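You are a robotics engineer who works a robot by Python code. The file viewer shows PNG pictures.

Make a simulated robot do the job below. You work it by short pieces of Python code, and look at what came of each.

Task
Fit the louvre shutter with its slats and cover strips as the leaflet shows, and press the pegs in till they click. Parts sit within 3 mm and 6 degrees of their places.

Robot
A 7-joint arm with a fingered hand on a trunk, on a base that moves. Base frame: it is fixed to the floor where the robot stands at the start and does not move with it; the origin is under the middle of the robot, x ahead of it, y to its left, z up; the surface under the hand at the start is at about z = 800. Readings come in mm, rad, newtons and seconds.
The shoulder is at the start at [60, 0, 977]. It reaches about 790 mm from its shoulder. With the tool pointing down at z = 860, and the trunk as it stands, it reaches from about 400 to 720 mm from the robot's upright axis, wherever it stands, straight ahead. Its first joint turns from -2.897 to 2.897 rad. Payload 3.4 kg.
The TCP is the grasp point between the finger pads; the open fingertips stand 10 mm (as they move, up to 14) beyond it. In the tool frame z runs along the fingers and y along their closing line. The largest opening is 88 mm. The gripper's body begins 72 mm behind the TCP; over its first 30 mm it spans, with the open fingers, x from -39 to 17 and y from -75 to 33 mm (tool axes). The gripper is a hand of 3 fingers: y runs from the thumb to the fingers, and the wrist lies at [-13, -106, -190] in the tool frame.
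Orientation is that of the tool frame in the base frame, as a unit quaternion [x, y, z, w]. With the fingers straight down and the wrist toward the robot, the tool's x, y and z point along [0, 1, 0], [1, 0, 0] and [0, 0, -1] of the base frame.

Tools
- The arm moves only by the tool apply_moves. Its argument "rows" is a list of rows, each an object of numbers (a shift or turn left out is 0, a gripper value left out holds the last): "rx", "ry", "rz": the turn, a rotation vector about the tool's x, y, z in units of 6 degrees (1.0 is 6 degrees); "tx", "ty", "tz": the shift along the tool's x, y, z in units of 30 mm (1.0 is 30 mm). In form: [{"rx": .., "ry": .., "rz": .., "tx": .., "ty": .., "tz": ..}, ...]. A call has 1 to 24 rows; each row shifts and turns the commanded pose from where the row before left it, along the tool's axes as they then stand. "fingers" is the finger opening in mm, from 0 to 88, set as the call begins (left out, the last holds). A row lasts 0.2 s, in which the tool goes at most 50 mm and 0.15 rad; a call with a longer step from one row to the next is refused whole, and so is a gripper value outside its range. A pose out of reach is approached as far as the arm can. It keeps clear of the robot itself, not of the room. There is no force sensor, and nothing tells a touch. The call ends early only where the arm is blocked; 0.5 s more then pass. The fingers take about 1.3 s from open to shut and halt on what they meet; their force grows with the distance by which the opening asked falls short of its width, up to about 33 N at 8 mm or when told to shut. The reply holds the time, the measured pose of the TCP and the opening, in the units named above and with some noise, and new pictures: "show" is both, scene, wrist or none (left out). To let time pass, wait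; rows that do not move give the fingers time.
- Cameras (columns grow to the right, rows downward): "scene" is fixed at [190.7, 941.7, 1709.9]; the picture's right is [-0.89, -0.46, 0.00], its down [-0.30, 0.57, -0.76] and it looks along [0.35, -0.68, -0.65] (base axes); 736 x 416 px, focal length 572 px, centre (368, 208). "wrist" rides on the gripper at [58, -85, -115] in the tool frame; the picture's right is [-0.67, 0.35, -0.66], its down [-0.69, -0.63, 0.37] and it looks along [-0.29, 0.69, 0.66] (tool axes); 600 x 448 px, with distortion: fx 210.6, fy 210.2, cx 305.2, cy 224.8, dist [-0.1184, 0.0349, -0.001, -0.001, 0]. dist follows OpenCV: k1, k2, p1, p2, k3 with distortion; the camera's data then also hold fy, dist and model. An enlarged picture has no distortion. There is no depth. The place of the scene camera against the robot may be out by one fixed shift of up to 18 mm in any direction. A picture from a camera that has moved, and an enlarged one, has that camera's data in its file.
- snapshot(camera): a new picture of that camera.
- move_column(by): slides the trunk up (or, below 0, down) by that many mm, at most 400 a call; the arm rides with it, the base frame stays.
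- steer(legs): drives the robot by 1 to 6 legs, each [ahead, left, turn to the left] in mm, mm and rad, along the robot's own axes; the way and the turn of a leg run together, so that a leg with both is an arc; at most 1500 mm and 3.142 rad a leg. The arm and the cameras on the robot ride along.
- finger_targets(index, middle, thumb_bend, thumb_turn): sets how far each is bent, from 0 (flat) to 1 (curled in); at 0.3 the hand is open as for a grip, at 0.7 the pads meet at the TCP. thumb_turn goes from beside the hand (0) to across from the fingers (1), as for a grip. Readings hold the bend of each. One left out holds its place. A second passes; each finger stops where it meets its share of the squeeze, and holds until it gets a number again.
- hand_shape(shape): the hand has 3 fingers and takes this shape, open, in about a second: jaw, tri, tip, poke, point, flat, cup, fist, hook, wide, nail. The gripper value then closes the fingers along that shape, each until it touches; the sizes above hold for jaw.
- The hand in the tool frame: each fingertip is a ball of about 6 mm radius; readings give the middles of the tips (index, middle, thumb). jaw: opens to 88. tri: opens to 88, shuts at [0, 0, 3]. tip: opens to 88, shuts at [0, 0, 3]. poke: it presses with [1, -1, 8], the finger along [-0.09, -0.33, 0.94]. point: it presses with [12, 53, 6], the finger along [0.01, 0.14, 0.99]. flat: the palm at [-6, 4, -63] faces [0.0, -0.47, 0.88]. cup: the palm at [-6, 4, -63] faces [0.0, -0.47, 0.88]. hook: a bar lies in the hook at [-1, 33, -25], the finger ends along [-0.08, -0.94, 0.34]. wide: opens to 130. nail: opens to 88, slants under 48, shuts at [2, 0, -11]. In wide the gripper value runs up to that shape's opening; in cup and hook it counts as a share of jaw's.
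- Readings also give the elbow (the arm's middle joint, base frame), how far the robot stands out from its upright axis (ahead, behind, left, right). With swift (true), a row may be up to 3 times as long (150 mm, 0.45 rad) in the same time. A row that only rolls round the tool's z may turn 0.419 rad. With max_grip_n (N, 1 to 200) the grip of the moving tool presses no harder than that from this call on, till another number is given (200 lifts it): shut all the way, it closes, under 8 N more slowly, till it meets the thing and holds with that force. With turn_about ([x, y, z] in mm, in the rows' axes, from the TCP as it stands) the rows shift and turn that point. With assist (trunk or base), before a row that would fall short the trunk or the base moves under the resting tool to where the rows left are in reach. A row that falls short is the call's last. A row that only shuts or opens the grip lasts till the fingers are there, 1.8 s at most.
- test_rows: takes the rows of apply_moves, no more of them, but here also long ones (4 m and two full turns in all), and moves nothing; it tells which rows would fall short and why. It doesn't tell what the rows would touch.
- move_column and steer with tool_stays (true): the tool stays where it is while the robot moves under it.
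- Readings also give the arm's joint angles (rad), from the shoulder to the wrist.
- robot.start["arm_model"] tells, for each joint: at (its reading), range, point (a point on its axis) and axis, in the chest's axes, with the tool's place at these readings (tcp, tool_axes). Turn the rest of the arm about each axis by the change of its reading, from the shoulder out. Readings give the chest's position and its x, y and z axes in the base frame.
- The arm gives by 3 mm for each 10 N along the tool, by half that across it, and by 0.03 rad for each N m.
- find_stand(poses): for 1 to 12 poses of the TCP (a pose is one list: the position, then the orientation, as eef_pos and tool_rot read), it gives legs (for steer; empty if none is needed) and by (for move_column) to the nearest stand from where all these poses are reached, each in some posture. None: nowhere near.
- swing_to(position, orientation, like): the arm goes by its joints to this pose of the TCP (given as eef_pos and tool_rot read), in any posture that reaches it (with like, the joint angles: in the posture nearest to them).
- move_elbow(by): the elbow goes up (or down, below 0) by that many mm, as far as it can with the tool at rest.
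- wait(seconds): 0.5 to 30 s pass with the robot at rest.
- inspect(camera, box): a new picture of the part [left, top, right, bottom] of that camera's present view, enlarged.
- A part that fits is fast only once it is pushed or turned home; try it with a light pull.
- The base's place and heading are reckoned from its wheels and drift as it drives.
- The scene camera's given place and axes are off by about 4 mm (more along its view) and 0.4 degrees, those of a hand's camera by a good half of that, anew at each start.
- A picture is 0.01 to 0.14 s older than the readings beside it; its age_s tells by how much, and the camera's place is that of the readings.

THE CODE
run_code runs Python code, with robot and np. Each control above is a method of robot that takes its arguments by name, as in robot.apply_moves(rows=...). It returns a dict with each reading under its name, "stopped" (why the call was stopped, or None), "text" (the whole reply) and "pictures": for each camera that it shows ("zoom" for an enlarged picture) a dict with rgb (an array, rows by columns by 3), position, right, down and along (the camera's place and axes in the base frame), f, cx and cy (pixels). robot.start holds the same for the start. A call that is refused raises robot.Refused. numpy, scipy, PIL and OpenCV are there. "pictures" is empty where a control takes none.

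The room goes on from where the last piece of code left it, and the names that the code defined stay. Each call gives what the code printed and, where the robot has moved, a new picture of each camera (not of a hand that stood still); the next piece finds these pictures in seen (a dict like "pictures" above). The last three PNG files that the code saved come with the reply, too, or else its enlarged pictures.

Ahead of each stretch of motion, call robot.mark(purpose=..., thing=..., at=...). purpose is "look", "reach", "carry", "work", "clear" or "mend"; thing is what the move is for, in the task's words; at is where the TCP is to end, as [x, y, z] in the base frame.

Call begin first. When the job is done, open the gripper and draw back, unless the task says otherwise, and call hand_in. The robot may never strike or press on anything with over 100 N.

Request:
begin()

```text
The code runs in /workdir/runs/start0.
t: 0.0
eef_pos: [453.5, -101.2, 1066.3]
tool_rot: [0.707, 0.707, 0.0, 0.0]
width: 87.6
shape: jaw
bend: [0.3, 0.3, 0.3, 0.97]
fingertips: [[4.9, 49.7, 2.0], [-9.2, 50.0, 2.8], [0.7, -50.1, 1.0]]
joint angles: [-0.002, -0.147, -0.34, 1.768, 0.202, 0.909, -0.426]
elbow: [52.4, -11.8, 1241.3]
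trunk travel left (down, up): [-450.0, 140.0]
robot x, y, heading: [-0.3, 1.8, 0.0]
stands out: [518.0, 245.0, 239.0, 236.0]
chest position: [-0.6, 0.8, 977.2]
chest axes: [[1.0, 0.0, 0.0005], [0.0, 1.0, -0.0004], [-0.0005, 0.0004, 1.0]]
at 0 s; pictures: scene, wrist
```

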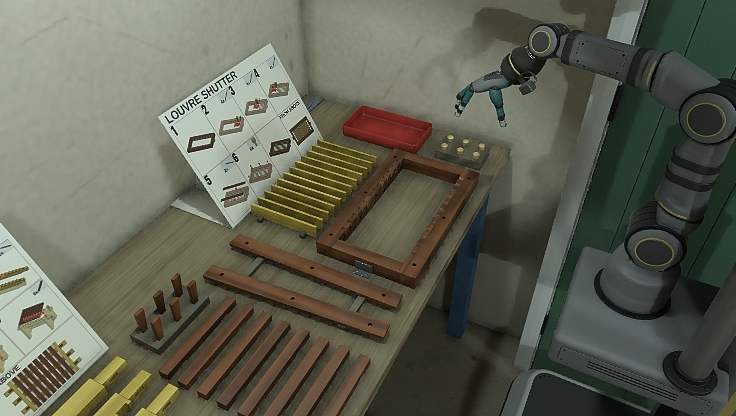

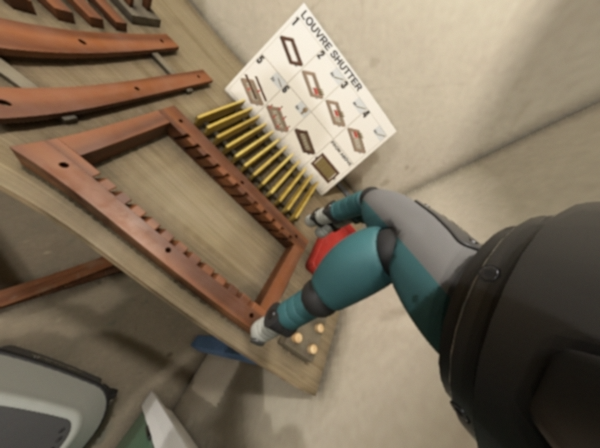

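```python
import json
print({k:v for k,v in robot.start.items() if k not in ('pictures','text')})
for k,p in robot.start['pictures'].items():
    print(k,{a:b for a,b in p.items() if a!='rgb'})
from PIL import Image
def sv(p,name,scale=1):
    im=Image.fromarray(np.asarray(p['rgb']).astype(np.uint8))
    if scale!=1: im=im.resize((int(im.width*scale),int(im.height*scale)),Image.LANCZOS)
    im.save(name)
r=robot.inspect(camera='scene',box=[150,35,330,235]); sv(r['pictures']['zoom'],'a.png'); print(r['text'])
r=robot.inspect(camera='wrist',box=[220,0,400,200]); sv(r['pictures']['zoom'],'b.png')
r=robot.inspect(camera='scene',box=[240,120,500,300]); sv(r['pictures']['zoom'],'c.png')
print({a:b for a,b in r['pictures']['zoom'].items() if a!='rgb'})
```

```text
{'stopped': None, 't': 0.0, 'eef_pos': [453.5, -101.2, 1066.3], 'tool_rot': [0.707, 0.707, 0.0, 0.0], 'width': 87.6, 'shape': 'jaw', 'bend': [0.3, 0.3, 0.3, 0.97], 'fingertips': [[4.9, 49.7, 2.0], [-9.2, 50.0, 2.8], [0.7, -50.1, 1.0]], 'joint angles': [-0.002, -0.147, -0.34, 1.768, 0.202, 0.909, -0.426], 'elbow': [52.4, -11.8, 1241.3], 'trunk travel left (down, up)': [-450.0, 140.0], 'robot x, y, heading': [-0.3, 1.8, 0.0], 'stands out': [518.0, 245.0, 239.0, 236.0], 'chest position': [-0.6, 0.8, 977.2], 'chest axes': [[1.0, 0.0, 0.0005], [0.0, 1.0, -0.0004], [-0.0005, 0.0004, 1.0]], 'arm_model': {'at': [-0.00157, -0.14678, -0.34051, 1.76715, 0.20263, 0.90949, -0.42569], 'range': [[-2.86234, 2.86234], [-1.46608, 2.05949], [-2.56563, 2.56563], [0.03491, 2.56563], [-2.86234, 2.86234], [-2.00713, 2.00713], [-3.00197, 3.00197]], 'point': [[60.4, -0.3, -153.2], [60.5, -0.4, 0.3], [49.1, -0.4, 77.6], [54.5, -11.9, 262.6], [149.7, -46.6, 291.0], [349.0, -115.4, 278.6], [391.1, -115.4, 222.7]], 'axis': [[-0.0005, 0.0004, -1.0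], [-0.0016, 1.0, 0.0004], [-0.1458, -0.0006, 0.9893], [0.3289, 0.9431, 0.049], [0.9436, -0.326, -0.0584], [0.33, 0.9106, 0.2487], [0.6015, 0.0002, -0.7989]], 'slides': [False, False, False, False, False, False, False], 'tcp': [454.8, -102.7, 88.8], 'tool_axes': [[0.0001, 1.0, 0.0004], [1.0, -0.0001, -0.0004], [-0.0004, 0.0004, -1.0]]}}
scene {'position': array([ 190.7,  941.7, 1709.9]), 'right': array([-0.8879, -0.46  ,  0.    ]), 'down': array([-0.2977,  0.5748, -0.7622]), 'along': array([ 0.3506, -0.6768, -0.6473]), 'f': 571.5, 'cx': 368.0, 'cy': 208.0, 'age_s': 0.085}
wrist {'position': array([ 367.8,  -44.3, 1180. ]), 'right': array([ 0.3487, -0.6686,  0.6569]), 'down': array([-0.6289, -0.6865, -0.3649]), 'along': array([ 0.6949, -0.2859, -0.6599]), 'f': 210.6, 'cx': 305.2, 'cy': 224.8, 'fy': 210.2, 'dist': array([-0.1184,  0.0349, -0.001 , -0.001 ,  0.    ]), 'model': 'radial', 'age_s': 0.083}
2.08 times; it has an f, cx and cy of its own
{'position': array([ 190.7,  941.7, 1709.9]), 'right': array([-0.8879, -0.46  ,  0.    ]), 'down': array([-0.2977,  0.5748, -0.7622]), 'along': array([ 0.3506, -0.6768, -0.6473]), 'f': 1320.7, 'cx': 363.4, 'cy': 203.4, 'age_s': 0.085}
at 0 s; pictures: a.png, b.png, c.png
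```

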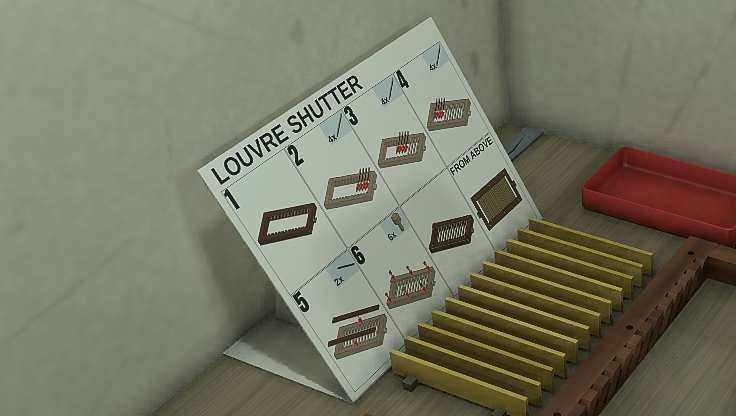

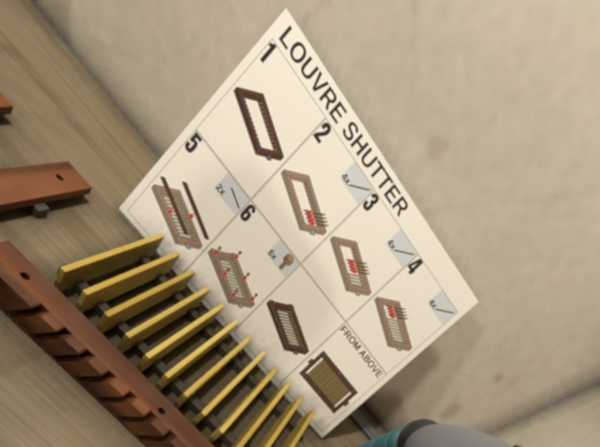

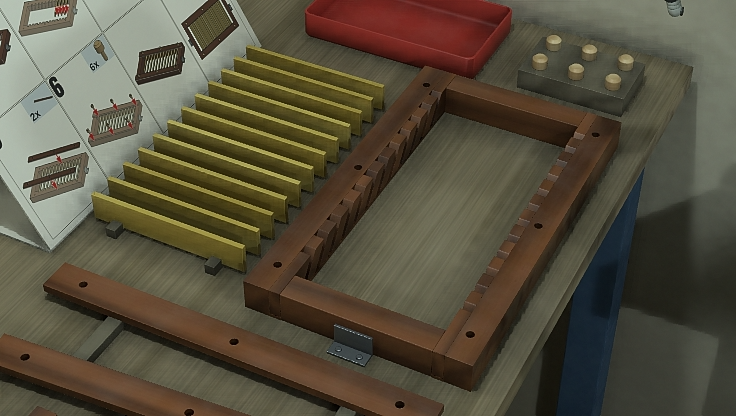

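```python
def zoom(cam,box,name=None,scale=1):
    r=robot.inspect(camera=cam,box=box); p=r['pictures']['zoom']
    if name: sv(p,name,scale)
    return p
zoom('scene',[180,85,270,155],'a.png',1.6)
zoom('scene',[235,60,315,150],'b.png',1.6)
zoom('scene',[205,135,305,215],'c.png',1.6)
```

```text
at 0 s; pictures: a.png, b.png, c.png
```

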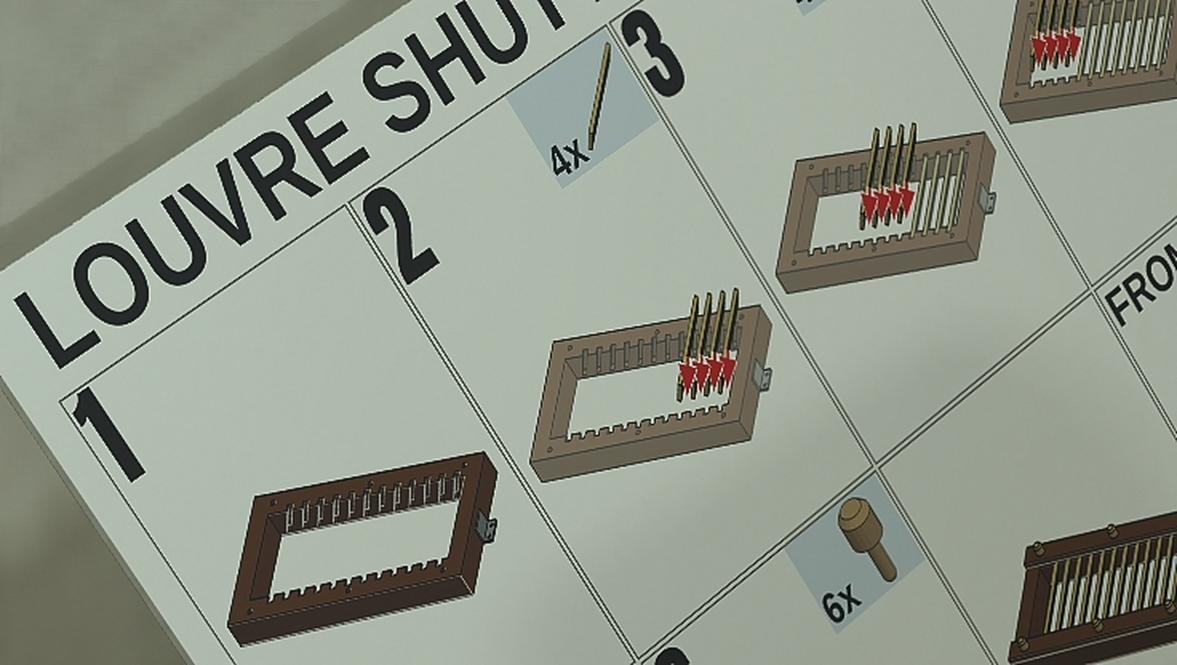

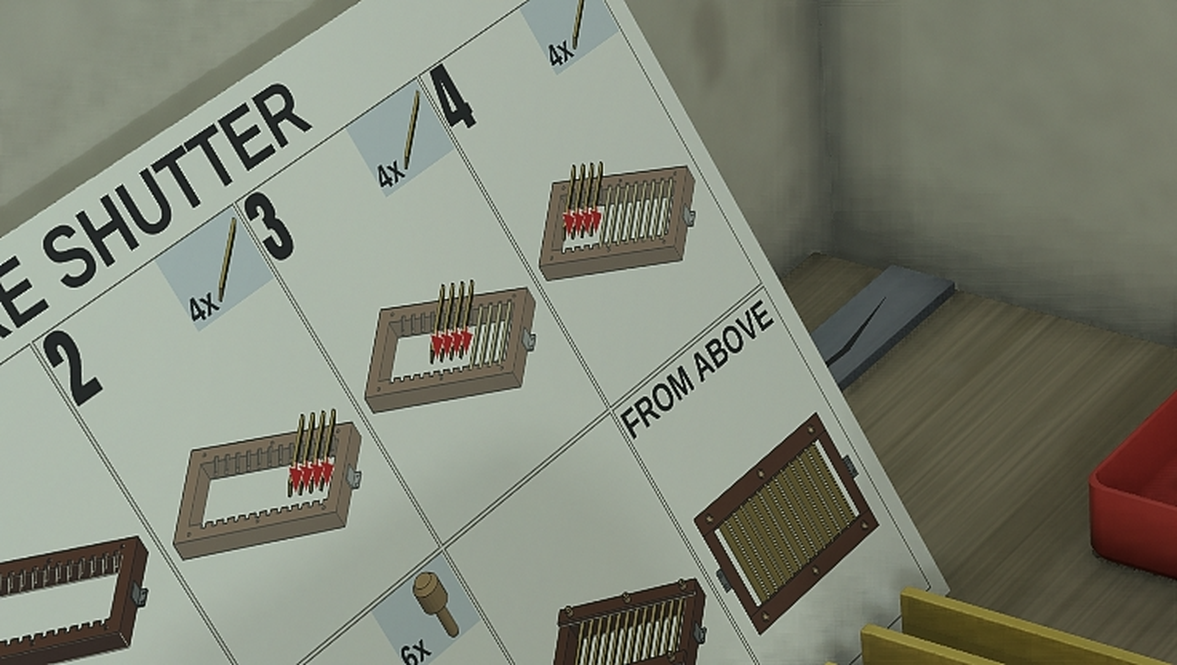

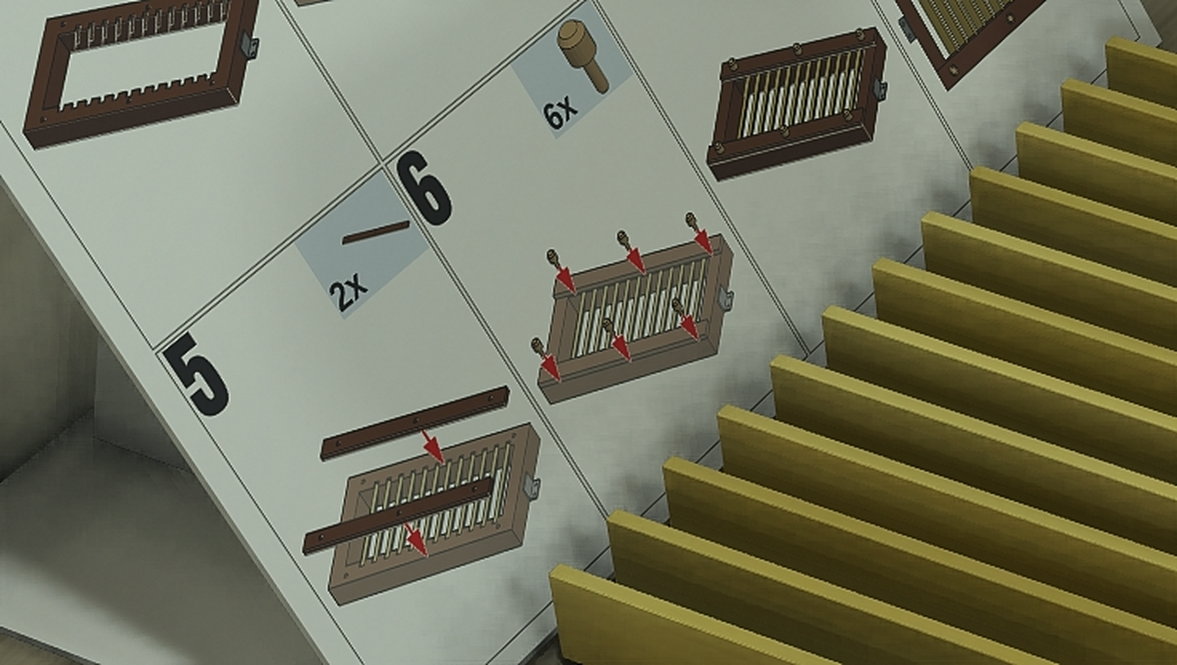

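```python
zoom('scene',[310,140,420,270],'a.png',1.6)
zoom('scene',[390,160,490,290],'b.png',1.6)
zoom('scene',[240,170,350,250],'c.png',1.6)
```

```text
at 0 s; pictures: a.png, b.png, c.png
```

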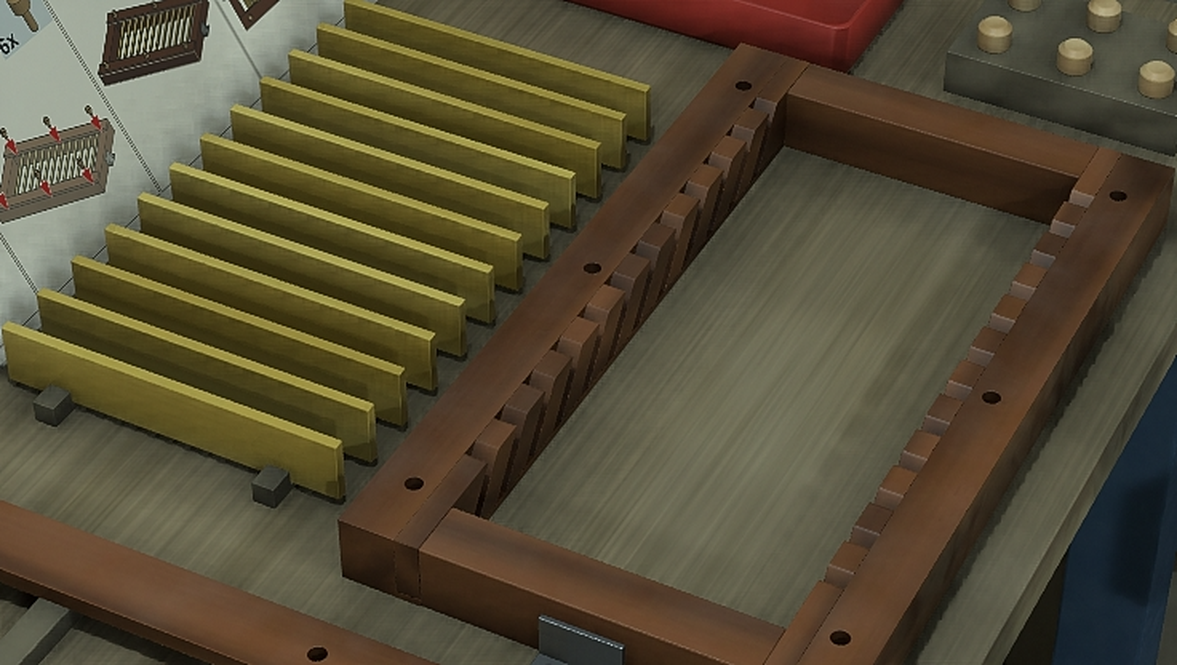

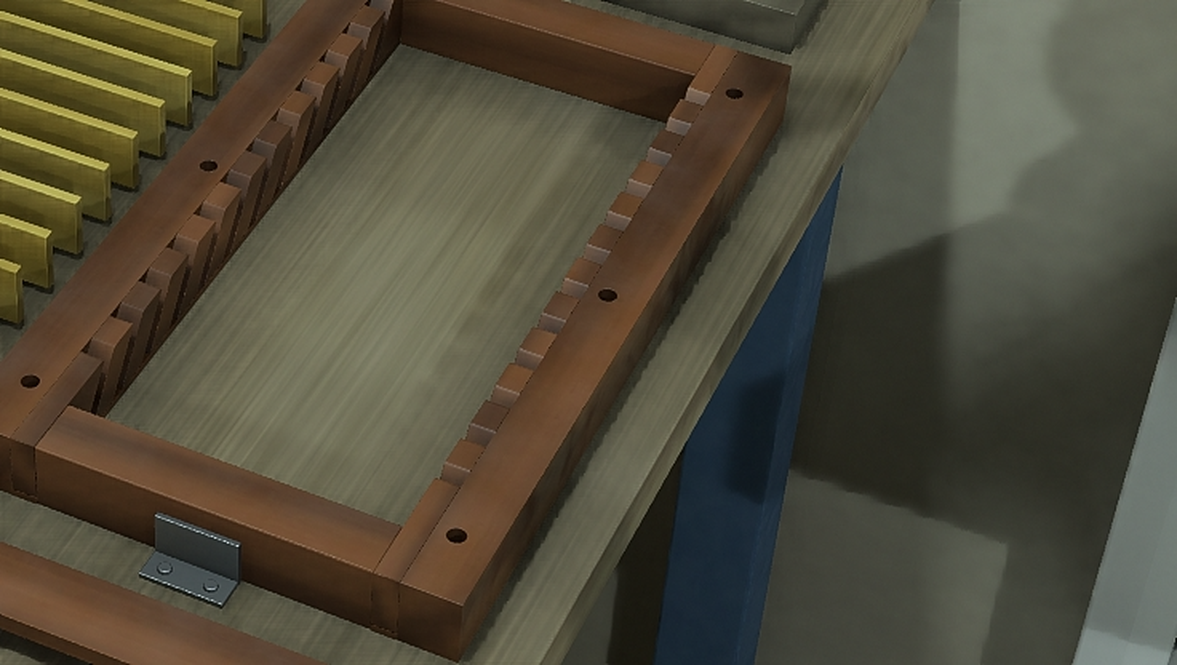

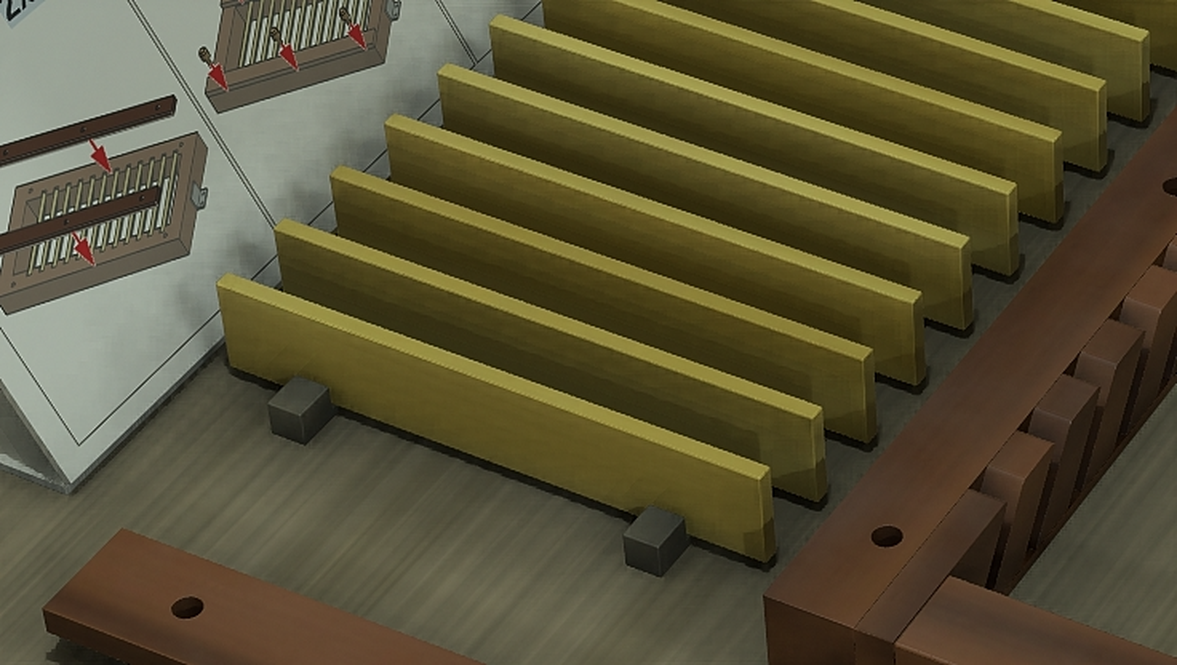

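```python
zoom('wrist',[0,90,320,350],'a.png',1.8)
zoom('wrist',[160,90,320,260],'b.png',1.8)
zoom('wrist',[60,150,220,290],'c.png',1.8)
```

```text
at 0 s; pictures: a.png, b.png, c.png
```

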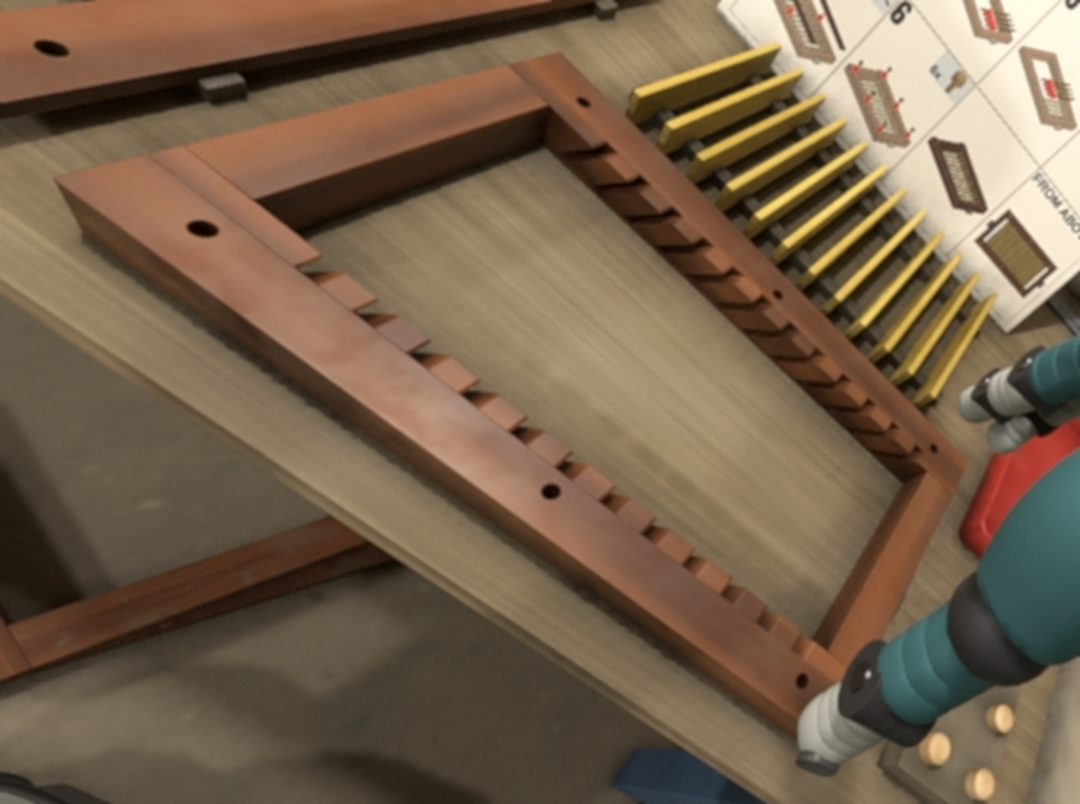

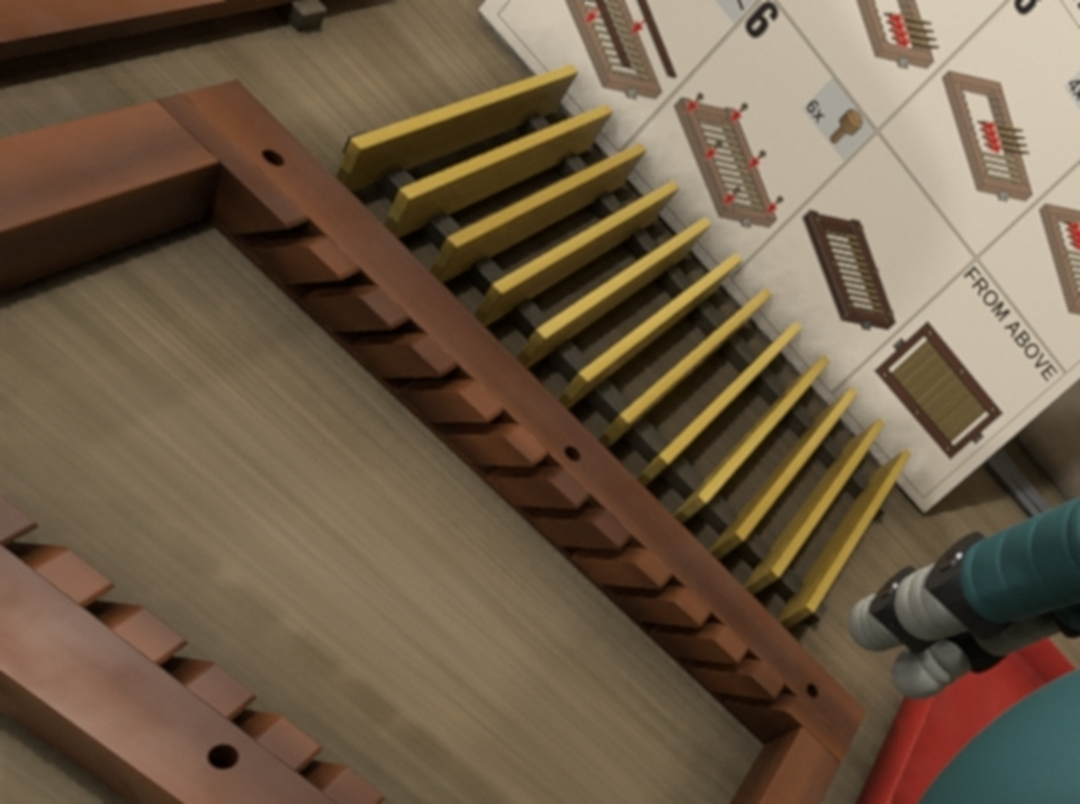

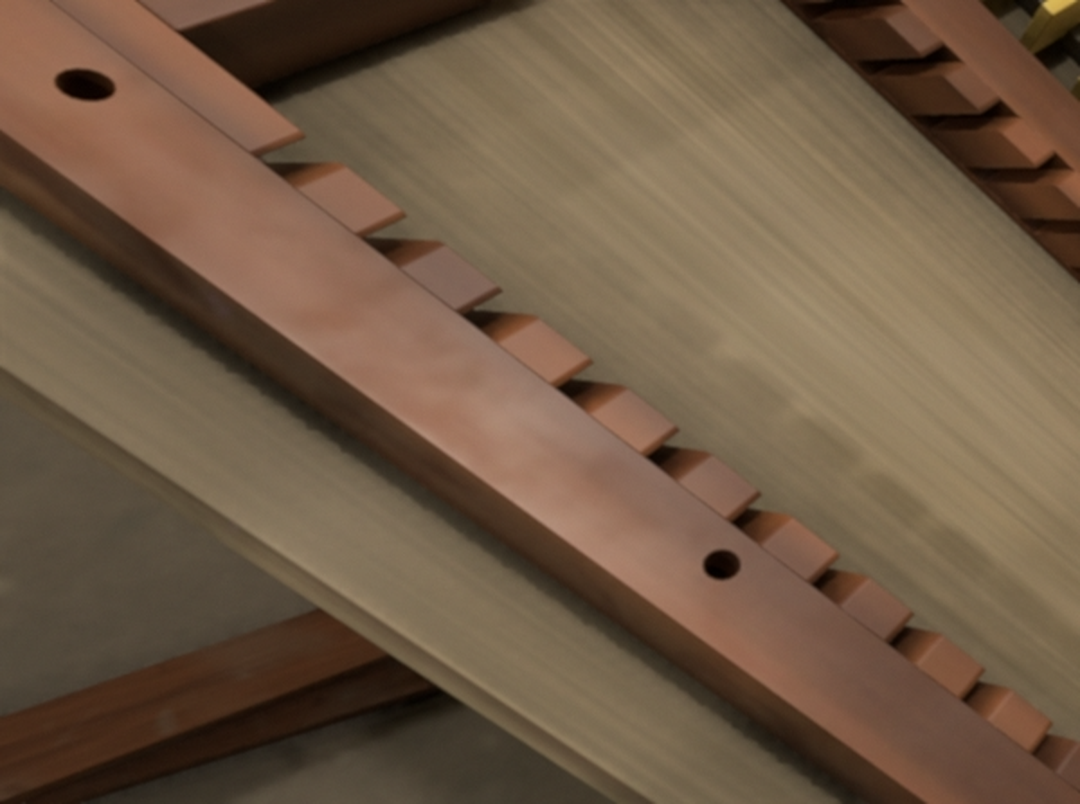

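```python
import cv2, pickle
from scipy.spatial.transform import Rotation as Rot
from scipy.optimize import least_squares
np.set_printoptions(precision=2,suppress=True,linewidth=160)
def camR(p):
    R=np.array([p['right'],p['down'],p['along']],float).T
    U,S,Vt=np.linalg.svd(R); return U@Vt
def ray(p,u,v):
    if p.get('dist') is not None:
        K=np.array([[p['f'],0,p['cx']],[0,p.get('fy',p['f']),p['cy']],[0,0,1]])
        xy=cv2.undistortPointsIter(np.array([[[u,v]]],float),K,np.array(p['dist'],float),None,None,(3,100,1e-9))[0,0]
    else:
        xy=[(u-p['cx'])/p['f'],(v-p['cy'])/p.get('fy',p['f'])]
    d=camR(p)@np.array([xy[0],xy[1],1.]); return np.array(p['position'],float),d/np.linalg.norm(d)
def onz(p,u,v,z):
    o,d=ray(p,u,v); return o+d*(z-o[2])/d[2]
def proj(p,X):
    X=np.asarray(X,float); c=(X-np.array(p['position']))@camR(p)
    x=c[...,0]/c[...,2]; y=c[...,1]/c[...,2]
    if p.get('dist') is not None:
        k1,k2,p1,p2,k3=p['dist']; r2=x*x+y*y; g=1+k1*r2+k2*r2*r2+k3*r2**3
        x,y=x*g+2*p1*x*y+p2*(r2+2*x*x), y*g+p1*(r2+2*y*y)+2*p2*x*y
    return np.stack([p['cx']+p['f']*x,p['cy']+p.get('fy',p['f'])*y],-1)
def tri(obs):
    A=np.zeros((3,3));b=np.zeros(3);rs=[]
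    for p,u,v in obs:
        o,d=ray(p,u,v);M=np.eye(3)-np.outer(d,d);A+=M;b+=M@o;rs.append((o,M))
    X=np.linalg.solve(A,b); return X,[np.linalg.norm(M@(X-o)) for o,M in rs]
def rect(ps,O,U,V,w,h,res=4):
    # picture of plane O+U*a+V*b , a in 0..w , b in 0..h
    a,b=np.meshgrid(np.arange(int(w*res))/res,np.arange(int(h*res))/res)
    X=np.array(O,float)+a[...,None]*np.array(U,float)+b[...,None]*np.array(V,float)
    out=np.zeros(a.shape+(3,),np.uint8)
    if isinstance(ps,dict): ps=[ps]
    for p in ps:
        uv=proj(p,X).astype(np.float32); im=np.asarray(p['rgb']).astype(np.uint8)
        m=(uv[...,0]>1)&(uv[...,0]<im.shape[1]-2)&(uv[...,1]>1)&(uv[...,1]<im.shape[0]-2)
        o=cv2.remap(im,uv[...,0]-0.0,uv[...,1]-0.0,cv2.INTER_CUBIC); out[m]=o[m]
    return out
def tiles(cam,x0,y0,x1,y1,w=None,h=None):
    if w is None: w,h=(122,69) if cam=='scene' else (100,74)
    ps=[]
    nx=int(np.ceil((x1-x0-w)/(w-8)))+1; ny=int(np.ceil((y1-y0-h)/(h-8)))+1
    for y in np.linspace(y0,y1-h,max(ny,1)):
        for x in np.linspace(x0,x1-w,max(nx,1)):
            ps.append(zoom(cam,[int(x),int(y),int(x)+w,int(y)+h]))
    return ps
S0=tiles('scene',190,100,510,350)
W0=tiles('wrist',0,0,350,380)
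print(len(S0),len(W0),S0[0]['f'],W0[0]['f'],S0[0]['rgb'].shape,W0[0]['rgb'].shape)
print({a:b for a,b in W0[0].items() if a!='rgb'})
s0=robot.start['pictures']['scene']; w0=robot.start['pictures']['wrist']
for a,b in [((443.5,265.5),(64,164.5)),((473,219),(168,250)),((468.5,179),(254,318.5)),((330,237.5),(180,123)),((365.5,193.5),(247,187)),((395,157),(298,238))]:
    print(tri([(s0,*a),(w0,*b)]))
```

```text
12 24 3445.4 1102.3 (416, 736, 3) (447, 600, 3)
{'position': array([ 367.8,  -44.3, 1180. ]), 'right': array([ 0.35, -0.67,  0.66]), 'down': array([-0.63, -0.69, -0.36]), 'along': array([ 0.69, -0.29, -0.66]), 'f': 1102.3, 'cx': 1717.4, 'cy': 1273.9, 'age_s': 0.083}
(array([451.72, 135.05, 857.54]), [np.float64(20.831462644381794), np.float64(20.83146264438184)])
(array([445.47, -21.08, 868.23]), [np.float64(22.89427444877741), np.float64(22.89427444877722)])
(array([ 488.66, -200.52,  824.58]), [np.float64(6.517421590202396), np.float64(6.517421590202429)])
(array([692.45, 151.96, 826.4 ]), [np.float64(4.939194154254138), np.float64(4.939194154254046)])
(array([700.95, -32.82, 819.98]), [np.float64(2.560270176814352), np.float64(2.560270176814755)])
(array([ 699.67, -201.96,  822.41]), [np.float64(4.315162838757134), np.float64(4.315162838756941)])
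at 0 s; pictures: 047_zoom.png, 048_zoom.png, 049_zoom.png
```

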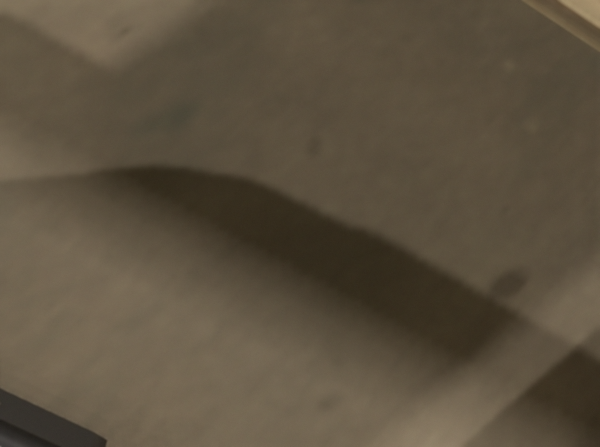

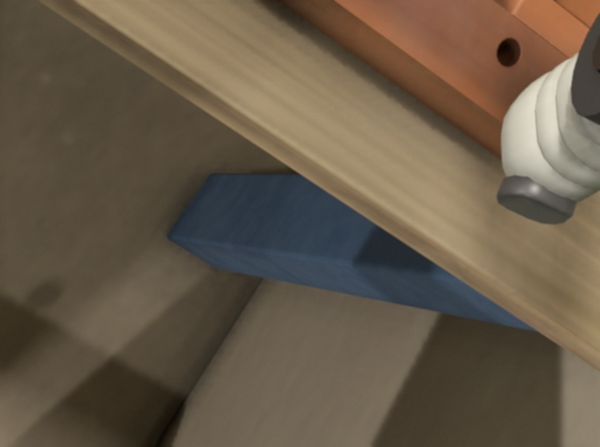

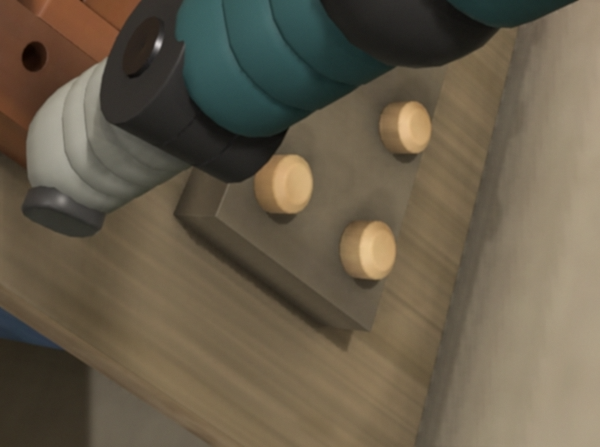

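```python
from PIL import ImageDraw
def top(ps,z,x0,x1,y0,y1,res=2,grid=50,name=None):
    # image right = -y , image down = -x
    im=rect(ps,[x1,y1,z],[0,-1,0],[-1,0,0],y1-y0,x1-x0,res)
    I=Image.fromarray(im); d=ImageDraw.Draw(I)
    if grid:
        for x in np.arange(np.ceil(x0/grid)*grid,x1,grid):
            v=(x1-x)*res; d.line([0,v,8,v],fill=(0,255,255)); d.text((10,v-5),str(int(x)),fill=(0,255,255))
            for y in np.arange(np.ceil(y0/grid)*grid,y1,grid):
                u=(y1-y)*res; d.line([u-2,v,u+2,v],fill=(0,255,255)); d.line([u,v-2,u,v+2],fill=(0,255,255))
        for y in np.arange(np.ceil(y0/grid)*grid,y1,grid):
            u=(y1-y)*res; d.line([u,0,u,8],fill=(0,255,255)); d.text((u-8,10),str(int(y)),fill=(0,255,255))
    if name: I.save(name)
    return I
top(S0,835,400,950,-400,450,1.6,50,'a.png')
top(W0,835,400,950,-400,450,1.6,50,'b.png')
```

```text
at 0 s; pictures: a.png, b.png
```

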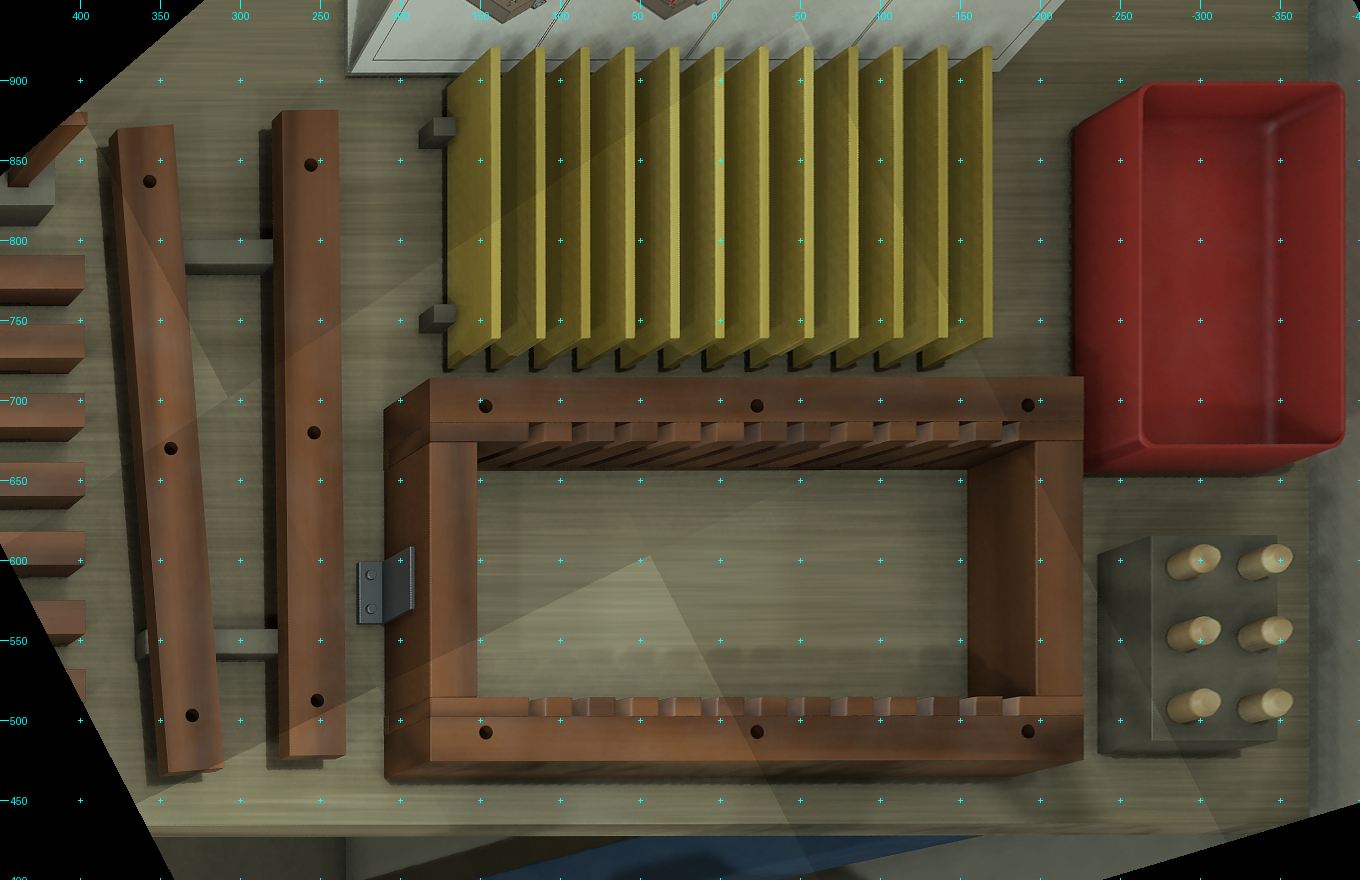

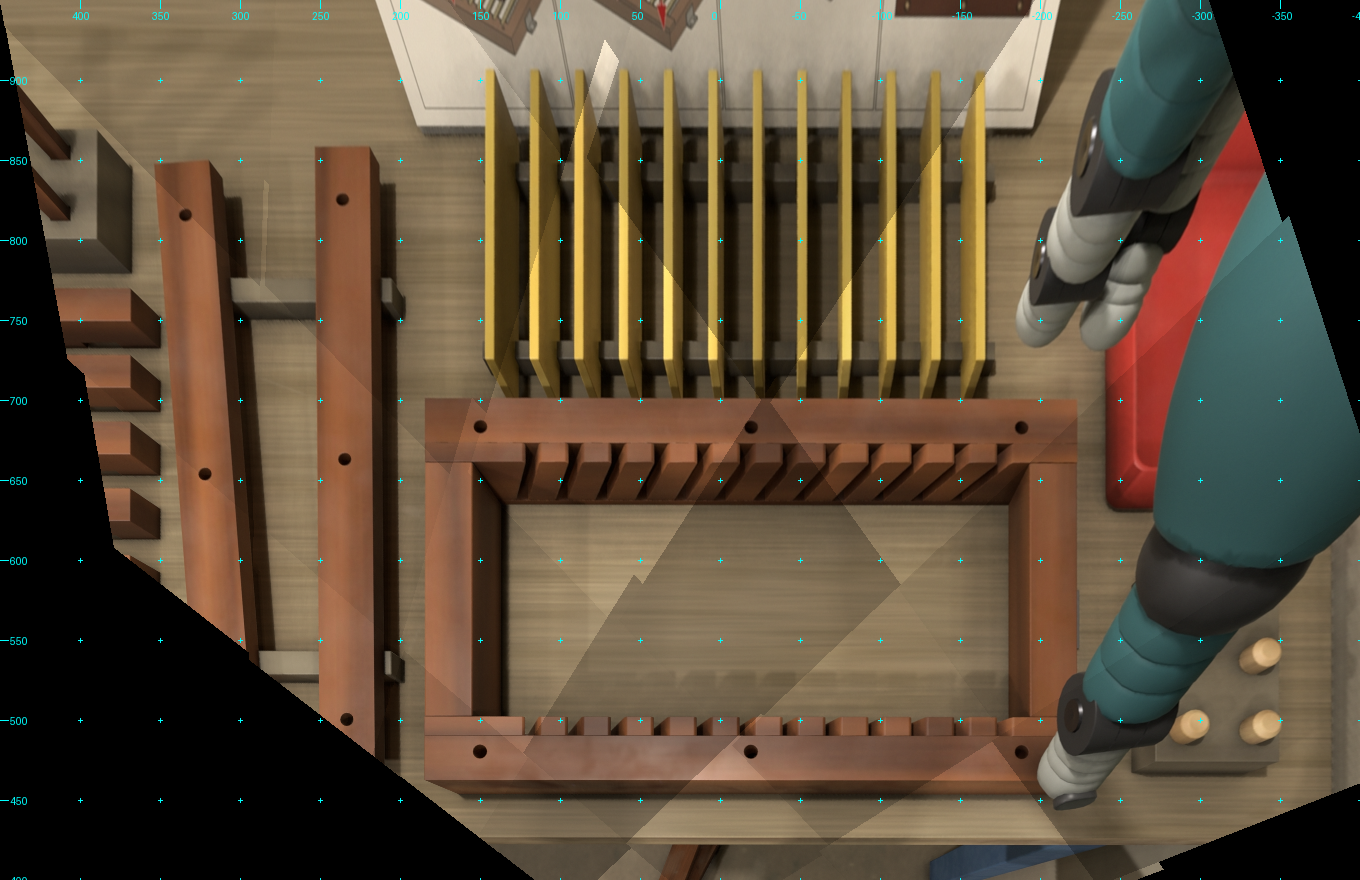

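```python
SL=tiles('scene',150,35,330,235)
z0=zoom('scene',[150,35,330,235])
# leaflet corners in that zoom
cs=[(197,169),(432,16),(542,220),(352,404)]
P0=onz(z0,352,404,800); print(P0)
# homography-based rectification
def toS(p,u,v): return np.array([(u-p['cx'])/p['f'],(v-p['cy'])/p['f']])
src=np.float32([[0,0],[2400,0],[2400,1700],[0,1700]])
dst=np.float32([toS(z0,*c) for c in cs])
H=cv2.getPerspectiveTransform(src,dst*1000)
out=np.zeros((1700,2400,3),np.uint8)
a,b=np.meshgrid(np.arange(2400),np.arange(1700)); q=np.stack([a,b,np.ones_like(a)],-1)@H.T; q=q[...,:2]/q[...,2:]/1000
for p in SL:
    u=(q[...,0]*p['f']+p['cx']).astype(np.float32); v=(q[...,1]*p['f']+p['cy']).astype(np.float32)
    m=(u>1)&(u<734)&(v>1)&(v<414); o=cv2.remap(np.asarray(p['rgb']).astype(np.uint8),u,v,cv2.INTER_CUBIC); out[m]=o[m]
Image.fromarray(out[200:950,0:1300]).save('a.png')
Image.fromarray(out[900:1700,1100:2400]).save('b.png')
im=np.vstack([rect(W0,[661.5,200,850],[0,-1,0],[0,0,-1],440,65,3),rect(S0,[674.5,196,850],[0,-1,0],[0,0,-1],440,65,3)])
Image.fromarray(im).save('c.png')
```

```text
[931.84 206.11 800.  ]
at 0 s; pictures: a.png, b.png, c.png
```

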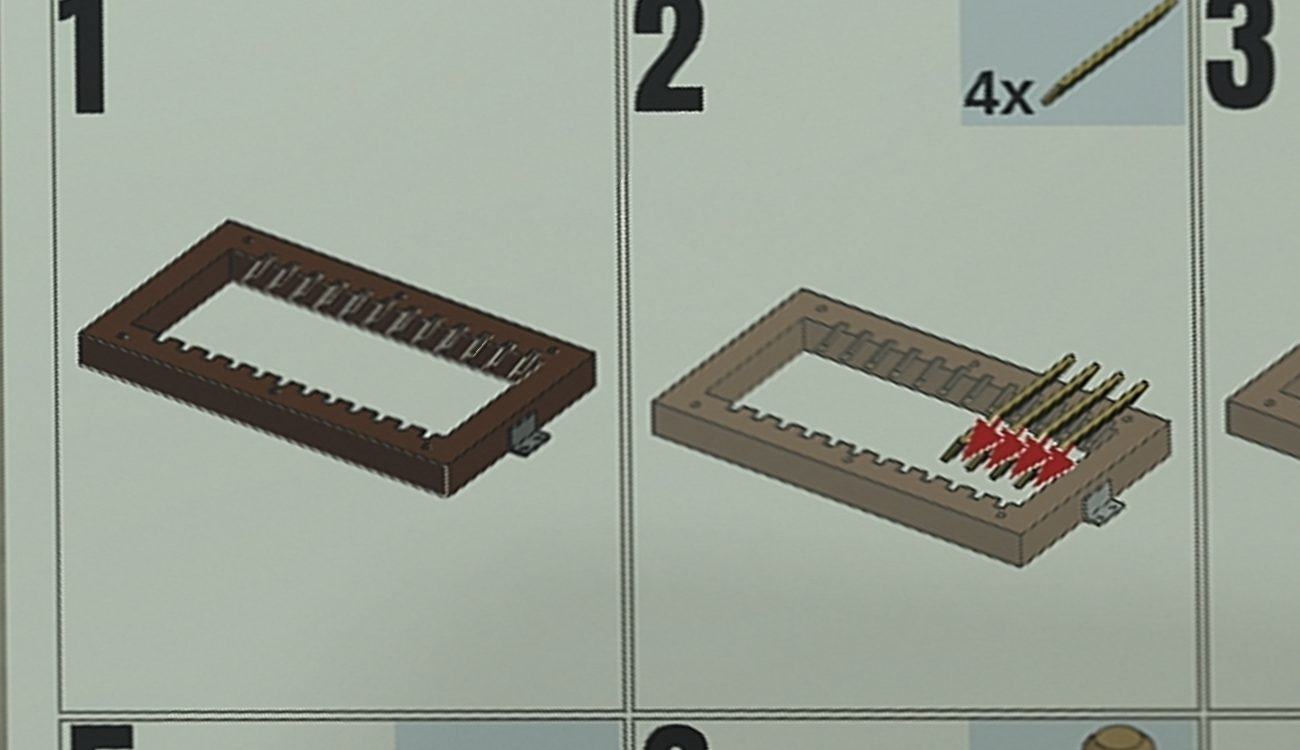

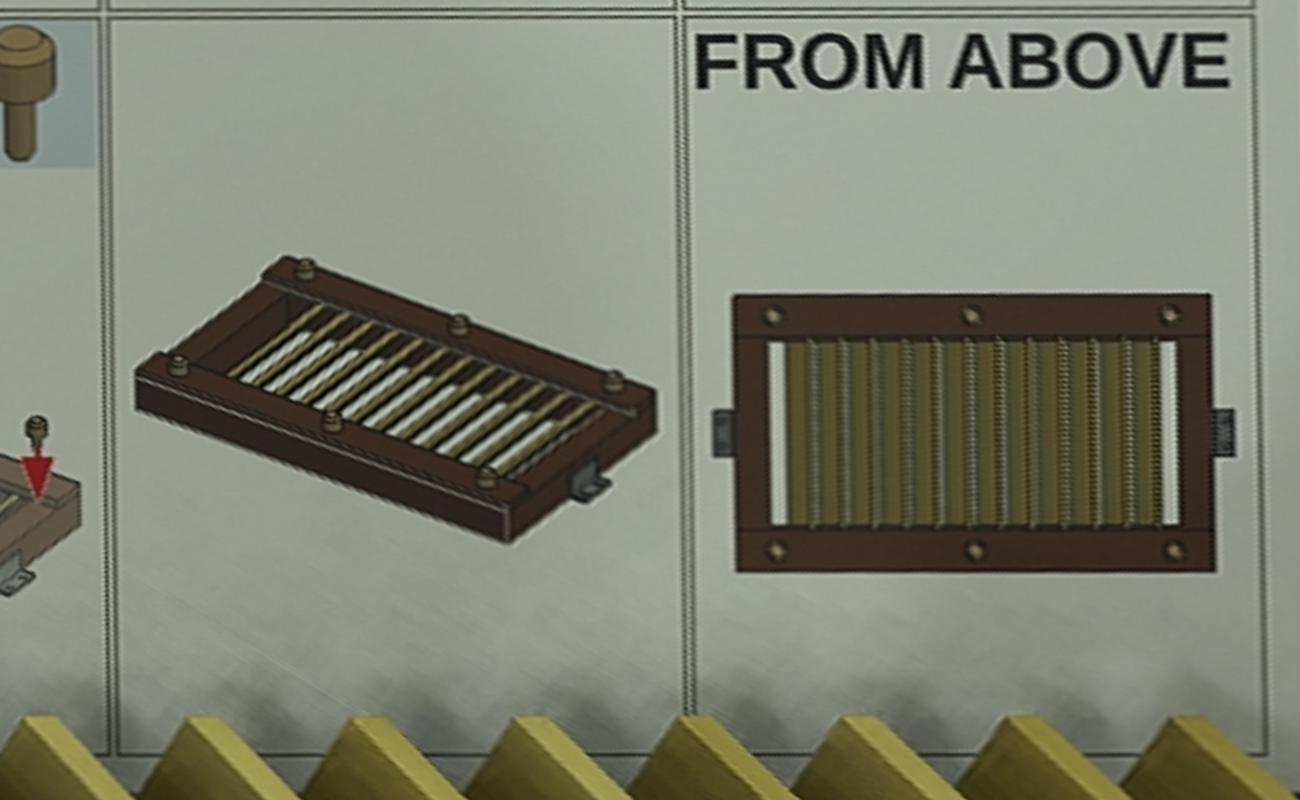

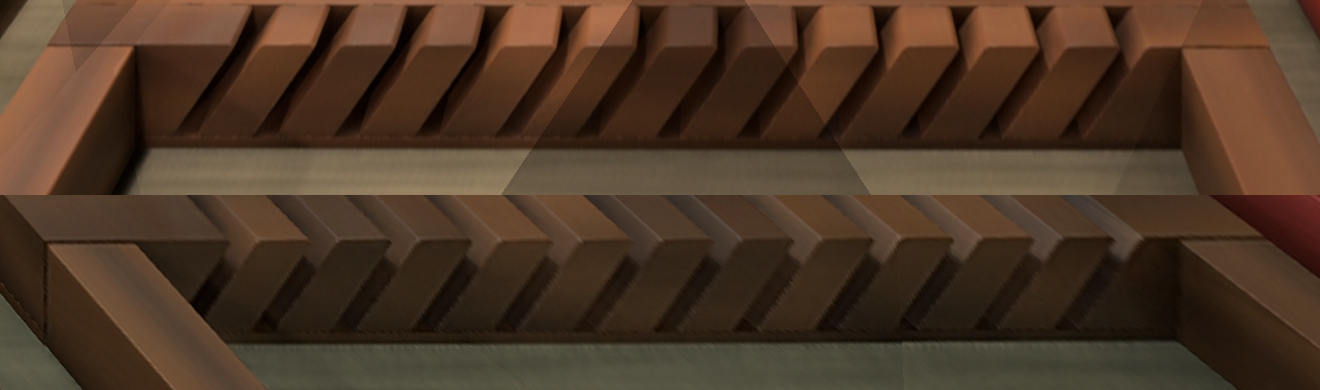

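```python
def RT(y,z):
    y=np.array(y,float);z=np.array(z,float);z/=np.linalg.norm(z);y=y-z*(y@z);y/=np.linalg.norm(y)
    return np.array([np.cross(y,z),y,z]).T
def Q(R): return [float(v) for v in Rot.from_matrix(R).as_quat()]
Rpick=RT([0,-1,0],[0,0,-1]); a=np.radians(35); Rins=RT([0,-np.cos(a),-np.sin(a)],[0,np.sin(a),-np.cos(a)])
poses=[[815,143,828]+Q(Rpick),[815,-163,828]+Q(Rpick),[815,143,900]+Q(Rpick),[582,-180,840]+Q(Rins),[582,120,840]+Q(Rins),[582,-220,900]+Q(Rins)]
print(robot.find_stand(poses=poses))
zoom('scene',[400,180,736,416],'a.png',1.6)
zoom('wrist',[0,200,330,448],'b.png',1.6)
zoom('scene',[430,10,600,140],'c.png',1.6)
```

```text
{'stopped': None, 'text': 'legs: None\nby: None', 'legs': None, 'by': None, 'pictures': {}}
at 0 s; pictures: scene, wrist, a.png, b.png, c.png
```

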